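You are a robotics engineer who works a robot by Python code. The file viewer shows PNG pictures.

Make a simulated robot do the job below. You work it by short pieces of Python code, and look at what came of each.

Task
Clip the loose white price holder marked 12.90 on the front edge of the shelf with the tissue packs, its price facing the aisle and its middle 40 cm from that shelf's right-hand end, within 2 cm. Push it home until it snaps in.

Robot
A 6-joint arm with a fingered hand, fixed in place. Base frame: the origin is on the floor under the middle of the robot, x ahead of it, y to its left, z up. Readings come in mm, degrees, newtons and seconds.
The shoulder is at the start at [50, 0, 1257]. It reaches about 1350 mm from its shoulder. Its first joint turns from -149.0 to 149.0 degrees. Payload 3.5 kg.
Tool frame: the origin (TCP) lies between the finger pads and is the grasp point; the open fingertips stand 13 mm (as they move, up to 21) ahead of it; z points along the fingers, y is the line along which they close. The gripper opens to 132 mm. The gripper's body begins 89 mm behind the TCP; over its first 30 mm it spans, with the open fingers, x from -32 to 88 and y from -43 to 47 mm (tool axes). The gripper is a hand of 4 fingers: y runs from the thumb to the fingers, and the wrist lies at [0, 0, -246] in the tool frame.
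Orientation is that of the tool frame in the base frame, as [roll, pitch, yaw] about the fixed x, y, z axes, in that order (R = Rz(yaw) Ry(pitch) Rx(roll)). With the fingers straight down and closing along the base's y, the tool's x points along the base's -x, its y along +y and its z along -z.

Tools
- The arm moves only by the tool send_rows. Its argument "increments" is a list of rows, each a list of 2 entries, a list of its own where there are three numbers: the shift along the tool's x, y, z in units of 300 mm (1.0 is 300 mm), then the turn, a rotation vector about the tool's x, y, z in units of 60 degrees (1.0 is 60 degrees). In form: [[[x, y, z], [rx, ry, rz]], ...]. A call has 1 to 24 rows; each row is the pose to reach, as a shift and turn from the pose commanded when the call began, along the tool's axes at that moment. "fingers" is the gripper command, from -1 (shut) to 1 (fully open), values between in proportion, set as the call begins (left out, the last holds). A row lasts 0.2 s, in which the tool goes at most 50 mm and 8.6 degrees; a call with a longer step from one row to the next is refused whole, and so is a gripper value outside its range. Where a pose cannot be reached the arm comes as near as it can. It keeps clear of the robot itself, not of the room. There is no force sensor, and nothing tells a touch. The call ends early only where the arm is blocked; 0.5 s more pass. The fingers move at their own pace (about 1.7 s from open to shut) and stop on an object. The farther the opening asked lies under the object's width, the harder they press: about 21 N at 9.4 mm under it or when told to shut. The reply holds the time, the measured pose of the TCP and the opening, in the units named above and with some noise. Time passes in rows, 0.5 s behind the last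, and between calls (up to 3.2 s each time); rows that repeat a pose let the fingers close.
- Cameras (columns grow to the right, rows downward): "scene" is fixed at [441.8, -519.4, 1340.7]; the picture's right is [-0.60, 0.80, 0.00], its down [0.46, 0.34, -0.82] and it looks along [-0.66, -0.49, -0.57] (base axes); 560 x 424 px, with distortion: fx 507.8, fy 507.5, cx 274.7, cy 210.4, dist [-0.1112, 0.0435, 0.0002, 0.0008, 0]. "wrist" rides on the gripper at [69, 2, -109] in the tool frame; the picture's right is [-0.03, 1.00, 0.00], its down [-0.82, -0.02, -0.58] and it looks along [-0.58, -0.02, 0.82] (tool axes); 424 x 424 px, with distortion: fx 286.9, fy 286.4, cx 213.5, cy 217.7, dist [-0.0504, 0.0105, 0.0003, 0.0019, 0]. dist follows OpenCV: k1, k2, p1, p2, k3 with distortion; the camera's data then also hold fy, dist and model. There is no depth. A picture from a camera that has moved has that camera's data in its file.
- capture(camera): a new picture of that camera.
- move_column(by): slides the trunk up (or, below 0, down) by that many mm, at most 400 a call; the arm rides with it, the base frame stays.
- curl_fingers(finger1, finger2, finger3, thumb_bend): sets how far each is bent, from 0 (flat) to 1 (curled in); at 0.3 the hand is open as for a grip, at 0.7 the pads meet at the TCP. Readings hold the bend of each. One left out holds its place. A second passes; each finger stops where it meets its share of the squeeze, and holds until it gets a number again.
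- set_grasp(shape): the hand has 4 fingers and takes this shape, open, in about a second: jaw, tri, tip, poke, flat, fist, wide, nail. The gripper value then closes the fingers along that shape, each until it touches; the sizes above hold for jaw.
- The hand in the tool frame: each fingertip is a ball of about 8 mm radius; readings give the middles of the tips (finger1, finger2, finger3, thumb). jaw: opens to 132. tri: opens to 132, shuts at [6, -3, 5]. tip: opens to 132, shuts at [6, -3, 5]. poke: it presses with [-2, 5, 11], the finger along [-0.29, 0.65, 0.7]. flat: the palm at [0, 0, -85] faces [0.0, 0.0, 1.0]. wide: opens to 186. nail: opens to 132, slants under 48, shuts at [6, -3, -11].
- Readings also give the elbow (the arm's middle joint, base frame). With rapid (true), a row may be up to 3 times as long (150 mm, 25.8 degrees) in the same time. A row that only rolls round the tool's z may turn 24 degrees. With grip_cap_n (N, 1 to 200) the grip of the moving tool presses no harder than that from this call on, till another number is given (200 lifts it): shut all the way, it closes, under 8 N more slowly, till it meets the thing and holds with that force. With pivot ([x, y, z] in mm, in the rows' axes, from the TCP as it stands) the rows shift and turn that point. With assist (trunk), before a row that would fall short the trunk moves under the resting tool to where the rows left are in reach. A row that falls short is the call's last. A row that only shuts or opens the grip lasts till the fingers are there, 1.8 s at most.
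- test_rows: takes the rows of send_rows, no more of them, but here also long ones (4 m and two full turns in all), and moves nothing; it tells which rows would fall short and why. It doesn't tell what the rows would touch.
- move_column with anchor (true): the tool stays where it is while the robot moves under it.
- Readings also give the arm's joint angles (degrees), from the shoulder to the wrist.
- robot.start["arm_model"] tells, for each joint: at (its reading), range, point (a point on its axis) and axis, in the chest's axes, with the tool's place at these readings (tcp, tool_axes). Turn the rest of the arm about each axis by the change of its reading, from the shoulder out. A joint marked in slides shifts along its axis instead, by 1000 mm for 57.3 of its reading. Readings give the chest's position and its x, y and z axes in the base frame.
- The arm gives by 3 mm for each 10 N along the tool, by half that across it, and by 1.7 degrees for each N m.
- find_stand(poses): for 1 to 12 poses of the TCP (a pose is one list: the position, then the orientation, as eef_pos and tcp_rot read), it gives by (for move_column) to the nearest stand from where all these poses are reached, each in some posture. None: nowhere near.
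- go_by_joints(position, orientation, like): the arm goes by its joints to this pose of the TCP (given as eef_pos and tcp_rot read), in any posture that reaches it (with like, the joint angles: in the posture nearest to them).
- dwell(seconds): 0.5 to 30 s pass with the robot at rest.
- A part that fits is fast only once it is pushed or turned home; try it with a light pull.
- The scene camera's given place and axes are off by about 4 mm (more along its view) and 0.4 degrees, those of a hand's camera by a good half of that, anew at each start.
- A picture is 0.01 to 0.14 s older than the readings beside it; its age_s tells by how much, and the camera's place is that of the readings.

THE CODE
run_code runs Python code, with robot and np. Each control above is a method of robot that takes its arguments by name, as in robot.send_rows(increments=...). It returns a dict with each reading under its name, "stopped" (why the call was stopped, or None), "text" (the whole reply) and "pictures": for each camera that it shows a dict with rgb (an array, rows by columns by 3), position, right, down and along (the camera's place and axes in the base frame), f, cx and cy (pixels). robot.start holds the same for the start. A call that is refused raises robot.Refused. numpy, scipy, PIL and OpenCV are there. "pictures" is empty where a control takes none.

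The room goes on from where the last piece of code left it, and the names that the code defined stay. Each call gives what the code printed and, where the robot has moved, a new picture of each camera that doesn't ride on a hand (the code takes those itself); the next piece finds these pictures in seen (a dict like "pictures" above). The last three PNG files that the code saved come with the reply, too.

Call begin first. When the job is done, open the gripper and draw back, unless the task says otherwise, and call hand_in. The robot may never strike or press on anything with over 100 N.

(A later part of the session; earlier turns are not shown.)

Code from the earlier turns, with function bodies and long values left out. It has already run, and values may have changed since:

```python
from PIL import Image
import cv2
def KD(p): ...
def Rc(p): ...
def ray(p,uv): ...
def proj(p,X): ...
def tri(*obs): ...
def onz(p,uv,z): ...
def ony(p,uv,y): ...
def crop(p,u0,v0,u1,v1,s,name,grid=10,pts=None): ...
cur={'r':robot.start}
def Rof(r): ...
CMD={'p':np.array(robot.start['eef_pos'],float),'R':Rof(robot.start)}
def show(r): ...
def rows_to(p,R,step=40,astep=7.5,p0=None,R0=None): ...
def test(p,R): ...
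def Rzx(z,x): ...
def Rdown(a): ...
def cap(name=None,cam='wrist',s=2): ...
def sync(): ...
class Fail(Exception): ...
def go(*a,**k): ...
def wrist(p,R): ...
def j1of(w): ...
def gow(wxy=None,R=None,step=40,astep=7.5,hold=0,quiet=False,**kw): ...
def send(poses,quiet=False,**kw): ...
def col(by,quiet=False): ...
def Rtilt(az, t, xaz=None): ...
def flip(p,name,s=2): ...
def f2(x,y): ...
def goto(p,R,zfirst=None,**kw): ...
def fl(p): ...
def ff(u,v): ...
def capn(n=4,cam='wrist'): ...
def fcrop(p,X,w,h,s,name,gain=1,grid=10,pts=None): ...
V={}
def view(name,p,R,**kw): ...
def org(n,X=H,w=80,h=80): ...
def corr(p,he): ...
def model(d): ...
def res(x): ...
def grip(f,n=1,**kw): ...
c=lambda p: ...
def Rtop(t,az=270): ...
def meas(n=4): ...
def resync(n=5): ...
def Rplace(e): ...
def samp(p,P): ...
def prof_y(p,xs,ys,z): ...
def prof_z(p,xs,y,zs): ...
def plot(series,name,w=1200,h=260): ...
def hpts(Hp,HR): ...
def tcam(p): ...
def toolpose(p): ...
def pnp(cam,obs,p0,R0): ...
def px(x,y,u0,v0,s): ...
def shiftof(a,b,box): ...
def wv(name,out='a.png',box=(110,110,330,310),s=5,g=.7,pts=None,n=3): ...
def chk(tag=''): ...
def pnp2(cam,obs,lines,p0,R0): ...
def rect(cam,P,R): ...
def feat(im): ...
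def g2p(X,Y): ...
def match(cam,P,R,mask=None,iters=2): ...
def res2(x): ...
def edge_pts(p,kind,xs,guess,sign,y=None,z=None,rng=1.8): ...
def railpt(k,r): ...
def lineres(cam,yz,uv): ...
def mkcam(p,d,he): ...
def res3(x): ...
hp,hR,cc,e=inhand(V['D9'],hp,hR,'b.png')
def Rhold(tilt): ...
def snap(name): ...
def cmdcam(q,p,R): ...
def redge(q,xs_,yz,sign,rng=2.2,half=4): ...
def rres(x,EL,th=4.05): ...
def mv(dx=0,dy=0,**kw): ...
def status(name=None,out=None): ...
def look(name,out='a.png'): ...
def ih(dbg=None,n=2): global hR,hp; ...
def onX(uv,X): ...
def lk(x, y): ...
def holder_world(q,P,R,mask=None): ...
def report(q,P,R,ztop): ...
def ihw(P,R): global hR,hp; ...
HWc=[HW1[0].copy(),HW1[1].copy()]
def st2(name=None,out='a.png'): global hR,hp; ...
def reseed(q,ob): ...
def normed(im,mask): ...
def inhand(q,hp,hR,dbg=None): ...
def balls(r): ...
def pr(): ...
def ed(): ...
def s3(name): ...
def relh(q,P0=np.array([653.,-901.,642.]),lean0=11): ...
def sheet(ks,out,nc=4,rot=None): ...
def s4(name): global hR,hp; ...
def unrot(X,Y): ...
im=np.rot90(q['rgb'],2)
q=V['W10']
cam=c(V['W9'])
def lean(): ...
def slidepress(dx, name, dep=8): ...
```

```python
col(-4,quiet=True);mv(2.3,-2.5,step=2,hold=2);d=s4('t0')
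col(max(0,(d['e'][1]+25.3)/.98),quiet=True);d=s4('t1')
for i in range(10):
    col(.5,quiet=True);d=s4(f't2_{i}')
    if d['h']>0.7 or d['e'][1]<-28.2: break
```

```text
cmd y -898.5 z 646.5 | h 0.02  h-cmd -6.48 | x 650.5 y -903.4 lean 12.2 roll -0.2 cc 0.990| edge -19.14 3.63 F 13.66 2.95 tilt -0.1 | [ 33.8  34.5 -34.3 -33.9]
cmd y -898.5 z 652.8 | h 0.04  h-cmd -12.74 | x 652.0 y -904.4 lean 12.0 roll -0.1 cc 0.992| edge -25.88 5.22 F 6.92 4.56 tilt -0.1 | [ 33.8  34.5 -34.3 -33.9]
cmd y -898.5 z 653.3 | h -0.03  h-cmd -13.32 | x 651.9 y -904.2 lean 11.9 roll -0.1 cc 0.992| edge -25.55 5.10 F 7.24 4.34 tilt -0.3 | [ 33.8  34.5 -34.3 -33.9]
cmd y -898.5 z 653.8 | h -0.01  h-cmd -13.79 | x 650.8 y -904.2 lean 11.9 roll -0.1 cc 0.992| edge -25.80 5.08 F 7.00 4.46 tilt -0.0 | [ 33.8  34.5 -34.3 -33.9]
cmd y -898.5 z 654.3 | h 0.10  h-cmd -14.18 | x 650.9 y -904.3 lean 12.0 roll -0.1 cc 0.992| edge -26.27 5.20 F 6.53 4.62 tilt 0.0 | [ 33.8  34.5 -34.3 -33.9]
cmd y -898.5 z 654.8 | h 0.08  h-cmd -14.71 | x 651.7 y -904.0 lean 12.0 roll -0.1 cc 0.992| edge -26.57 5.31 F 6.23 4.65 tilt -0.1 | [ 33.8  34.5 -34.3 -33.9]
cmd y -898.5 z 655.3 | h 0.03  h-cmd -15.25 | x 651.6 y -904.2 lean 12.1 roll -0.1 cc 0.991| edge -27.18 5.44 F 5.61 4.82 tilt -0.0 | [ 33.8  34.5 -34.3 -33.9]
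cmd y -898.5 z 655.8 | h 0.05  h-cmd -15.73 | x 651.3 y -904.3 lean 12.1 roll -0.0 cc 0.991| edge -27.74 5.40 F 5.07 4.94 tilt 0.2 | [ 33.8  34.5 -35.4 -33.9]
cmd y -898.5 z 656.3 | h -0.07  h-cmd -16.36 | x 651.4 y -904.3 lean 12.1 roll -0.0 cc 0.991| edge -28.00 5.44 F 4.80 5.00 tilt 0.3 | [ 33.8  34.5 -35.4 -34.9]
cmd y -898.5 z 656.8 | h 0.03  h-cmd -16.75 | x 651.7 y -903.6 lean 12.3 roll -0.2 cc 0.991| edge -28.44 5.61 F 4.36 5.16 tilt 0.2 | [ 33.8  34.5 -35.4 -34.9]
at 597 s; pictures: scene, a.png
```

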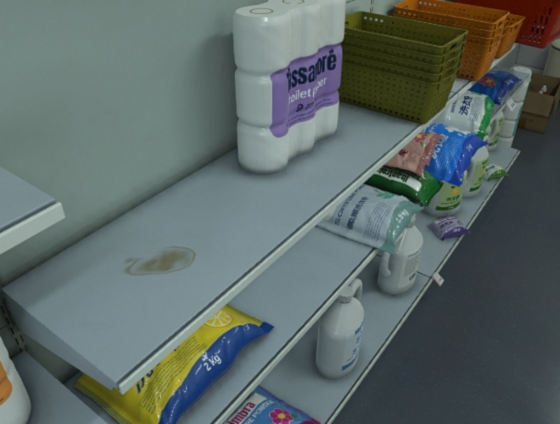

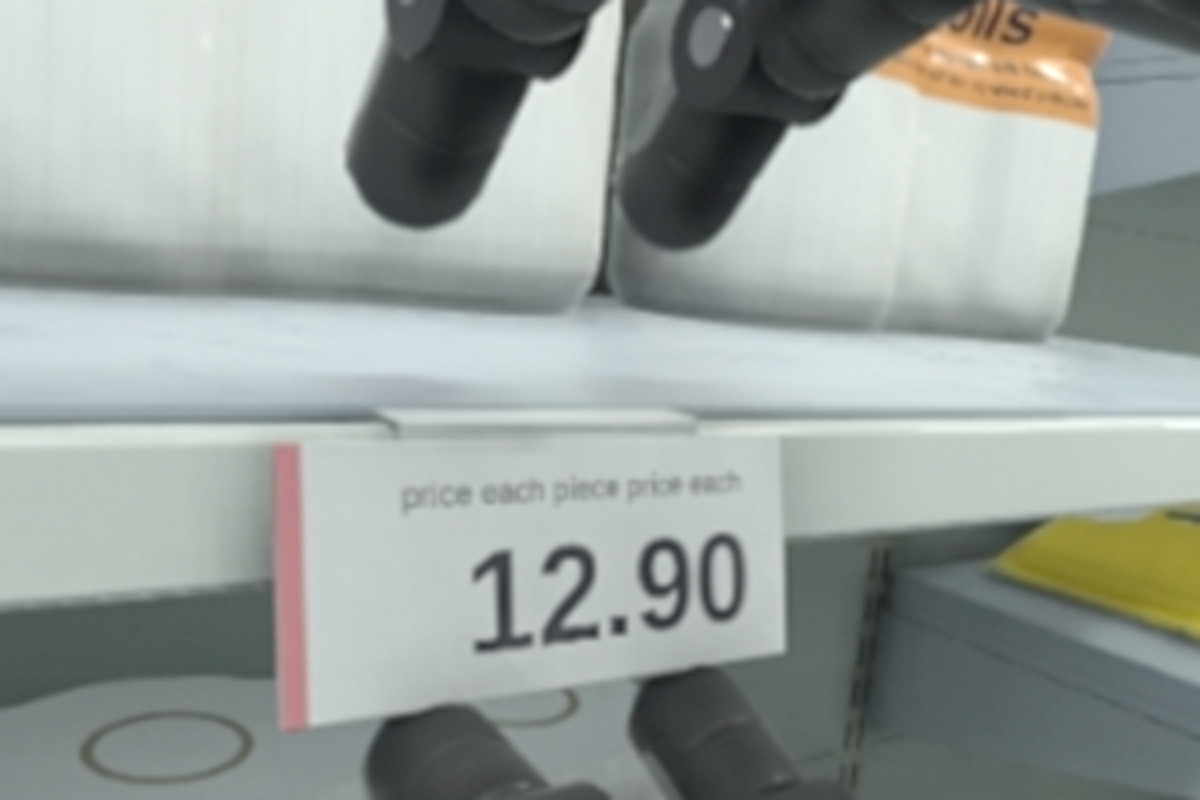

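```python
col(-11,quiet=True);s4('u0')
mv(0,12,step=4);mv(0,25,step=12,hold=1);s4('u1')
mv(0,60,step=20,hold=1)
r=grip(1,8,grip_cap_n=200)
col(30,quiet=True)
mv(-120,90,step=30,hold=2)
print(cur['r']['text'])
q=V['u2']=capn(3)
Image.fromarray(cv2.resize(np.ascontiguousarray(np.rot90(np.clip((q['rgb']/255.)**.8*280,0,255).astype(np.uint8))),None,fx=3,fy=3,interpolation=cv2.INTER_CUBIC)).save('b.png')
cam=c(q)
for P in ([651.4,-901,642],[253,-905.2,657.6],[253,-905.2,640.8]):
    uv=proj(cam,P)[0];print(P,'-> shown at',3*uv[1],3*(423-uv[0]))
```

```text
cmd y -898.5 z 645.8 | h 0.13  h-cmd -5.65 | x 651.3 y -905.4 lean 12.2 roll -0.1 cc 0.990| edge -18.45 3.46 F 14.34 2.81 tilt -0.1 | [ 33.8  34.5 -33.7 -33.3]
cmd y -861.5 z 645.8 | h 0.10  h-cmd -5.68 | x 651.9 y -902.5 lean 12.0 roll -0.1 cc 0.994| edge -10.96 38.37 F 21.84 37.80 tilt 0.0 | [ 33.8  34.5 -34.3 -33.3]
t: 606.3
eef_pos: [531.3, -711.9, 674.7]
tcp_rot: [102.0, 0.1, 0.1]
finger_gap: 131.9
shape: jaw
bend: [0.3, 0.3, 0.3, 0.3]
fingertips: [[18.6, 74.1, 6.4], [-17.8, 74.1, 6.0], [-17.7, -73.7, 4.9], [17.6, -74.4, 5.1]]
joint angles: [44.4, 0.0, 5.5, 5.5, -73.5, -46.7, 78.4]
elbow: [454.6, -398.8, 725.1]
joints allow a turn about the tool's z of: [90.0, -250.0]
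trunk travel left (down, up): [-392.0, 578.0]
chest position: [0.2, 0.5, 726.7]
chest axes: [[1.0, 0.0, 0.0], [0.0, 1.0, 0.0], [0.0, 0.0, 1.0]]
[651.4, -901, 642] -> shown at -140.9874013236319 607.9027782477324
[253, -905.2, 657.6] -> shown at 866.2825720191654 567.2619768230461
[253, -905.2, 640.8] -> shown at 861.6969983917563 598.7225045776147
at 606 s; pictures: scene, a.png, b.png
```

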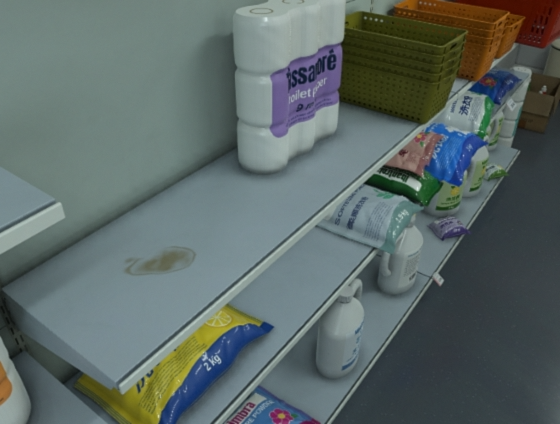

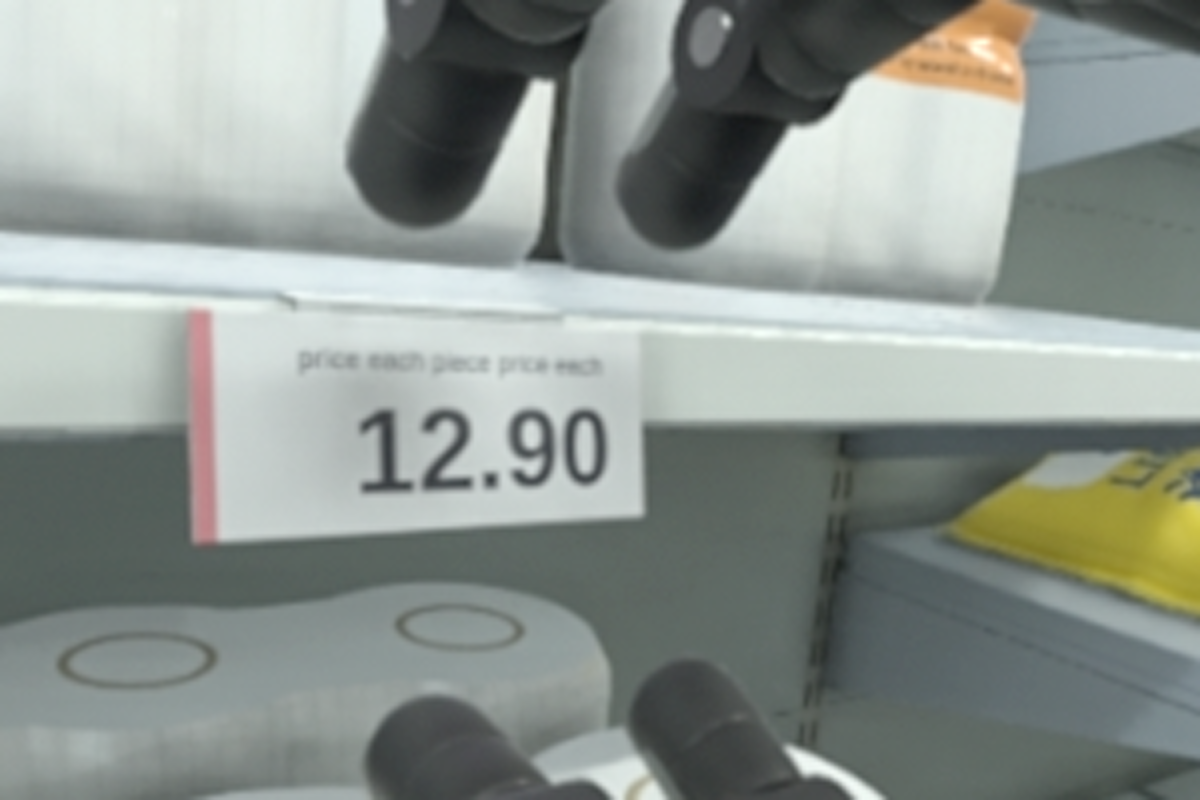

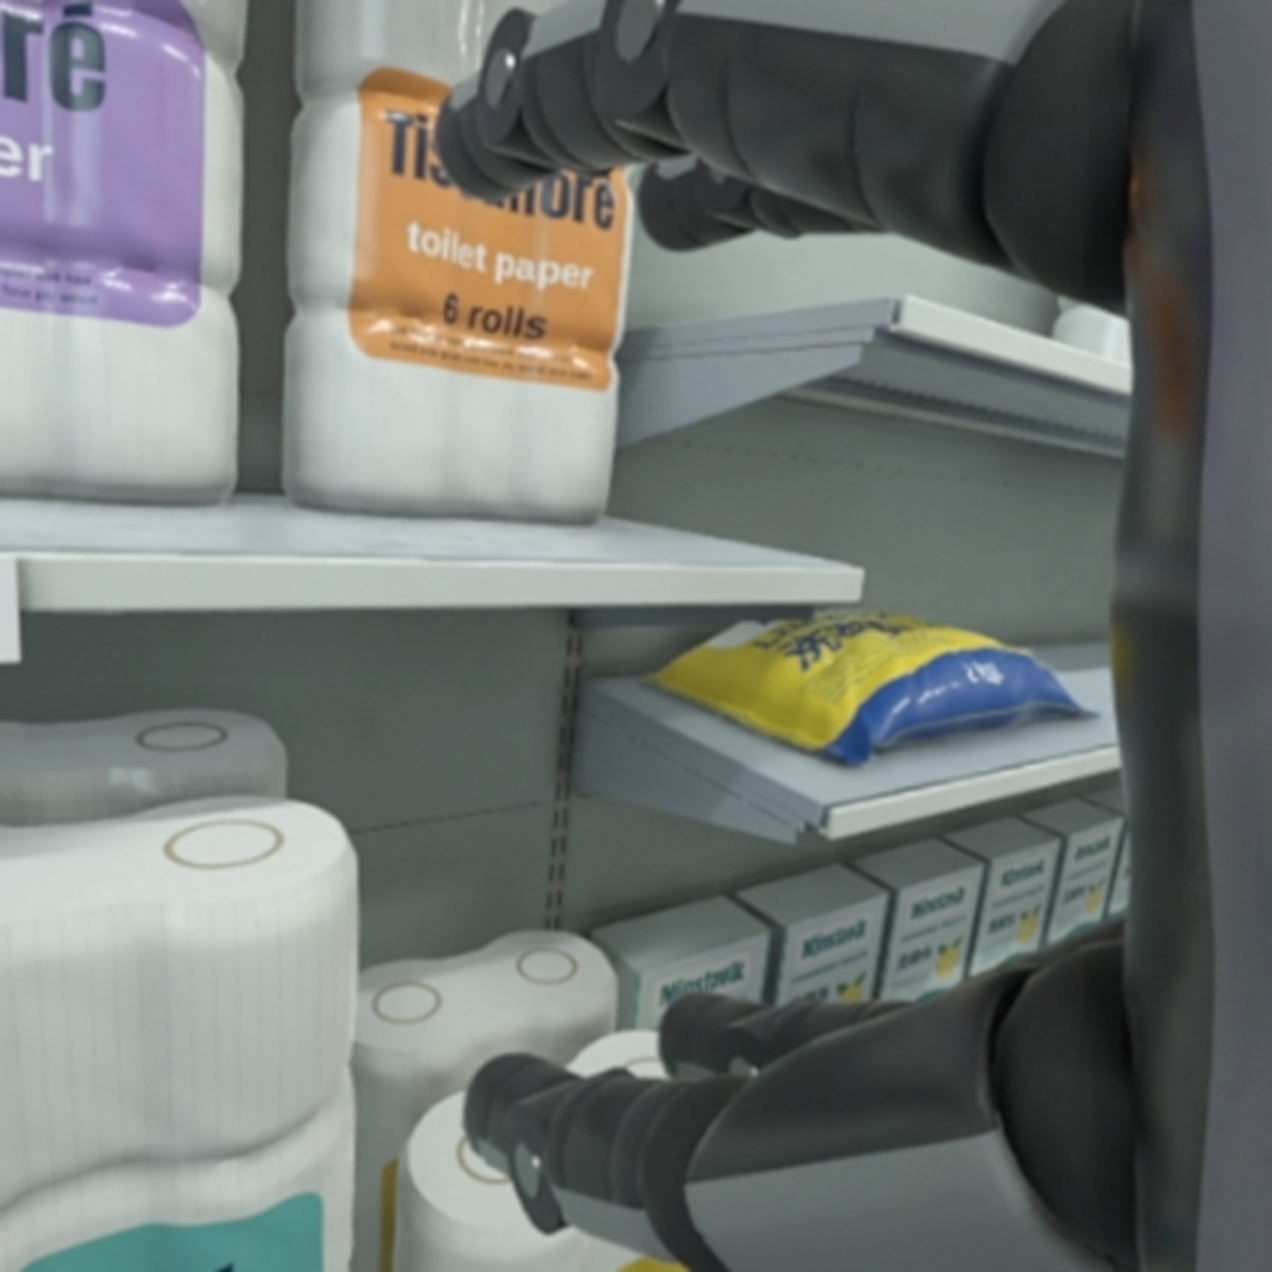

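```python
mv(110,25,step=30,hold=2)
q=V['u3']=capn(3);cam=c(q)
Image.fromarray(cv2.resize(np.ascontiguousarray(np.rot90(np.clip((q['rgb']/255.)**.8*280,0,255).astype(np.uint8))),None,fx=3,fy=3,interpolation=cv2.INTER_CUBIC)).save('b.png')
for P in ([686.4,-904,656.7],[616.4,-904,656.7],[253,-905.2,657.6]):
    uv=proj(cam,P)[0];print(P,'-> shown at',3*uv[1]+1,3*(423-uv[0])+1)
cam2=c(V['u2'])
print('shelf end',ony(cam2,(423-(584-1)/3,(862.5-1)/3),-905.2),'holder right edge',ony(cam2,(423-(610-1)/3,(19-1)/3),-901.))
print(cur['r']['eef_pos'],cur['r']['finger_gap'])
```

```text
[686.4, -904, 656.7] -> shown at 158.381785280167 543.2766092014315
[616.4, -904, 656.7] -> shown at 365.21665853205747 548.2849018935223
[253, -905.2, 657.6] -> shown at 950.4108647528517 561.9021943107878
shelf end [ 254.95 -905.2   649.22] holder right edge [ 615.79 -901.    641.26]
[640.3, -685.7, 675.1] 131.9
at 608 s; pictures: scene, b.png
```

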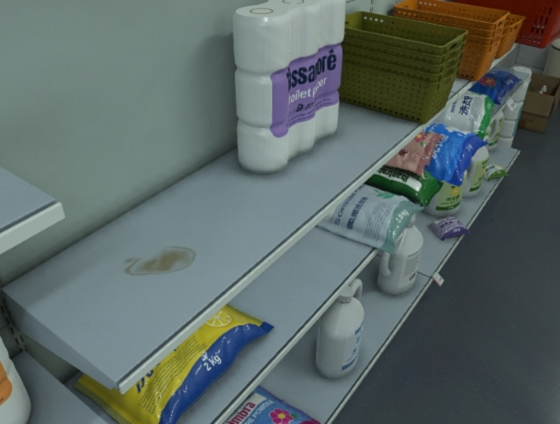

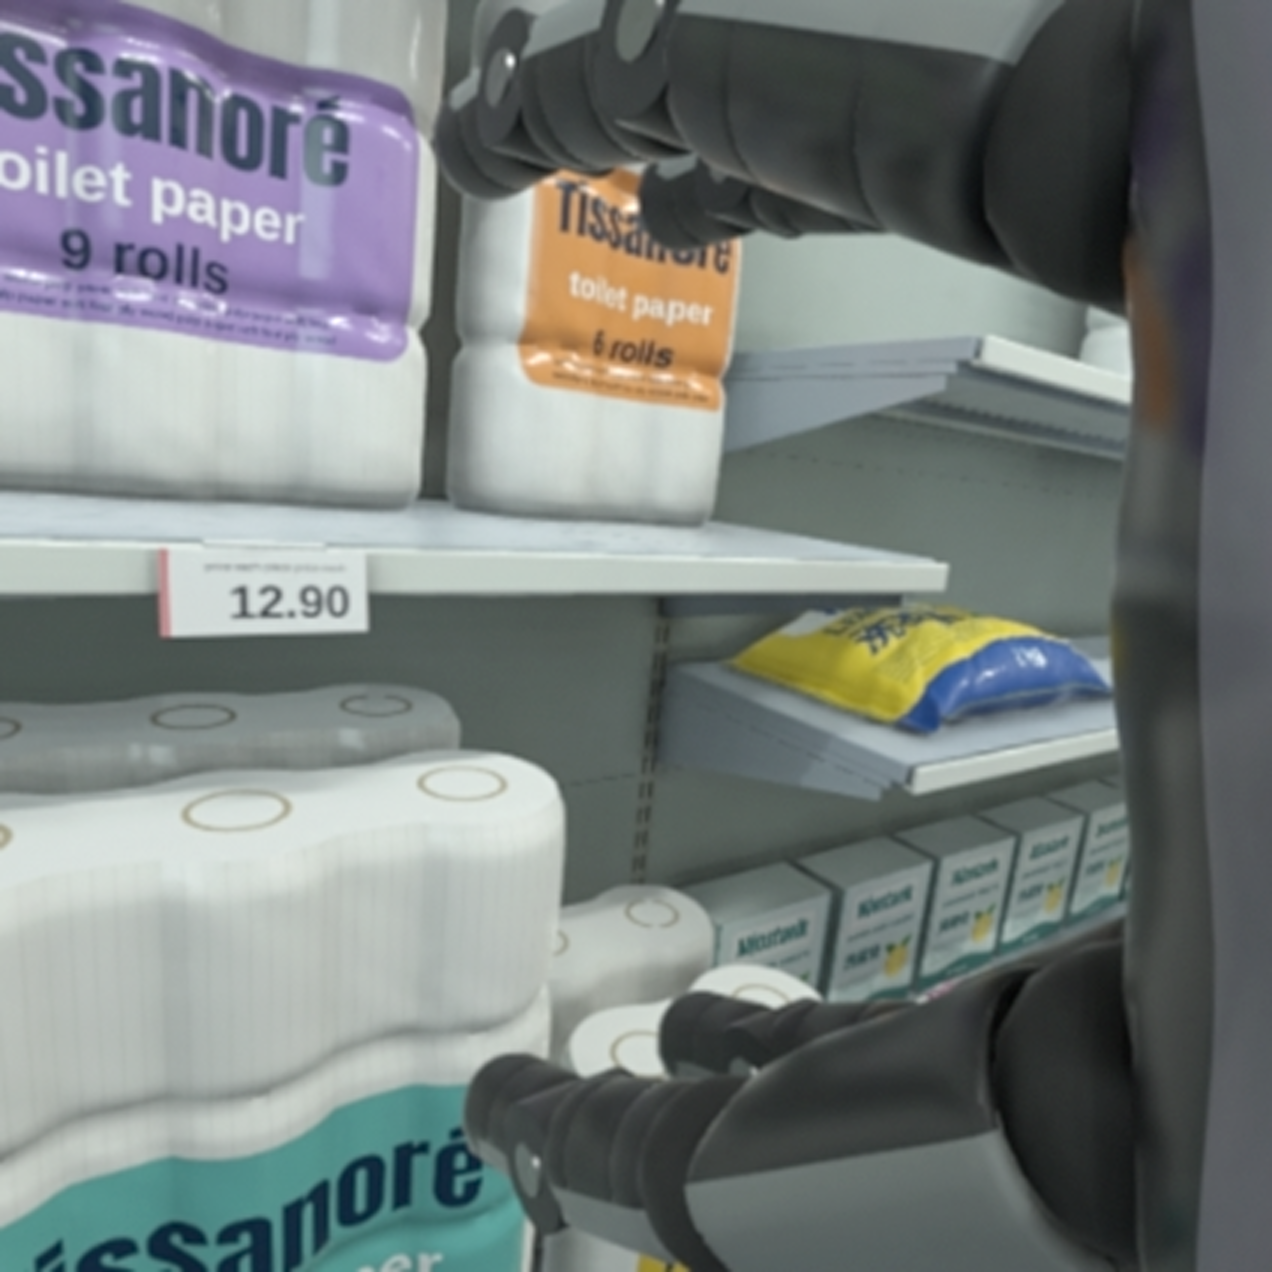

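Request:
hand_in()

```text
Handed in.
```

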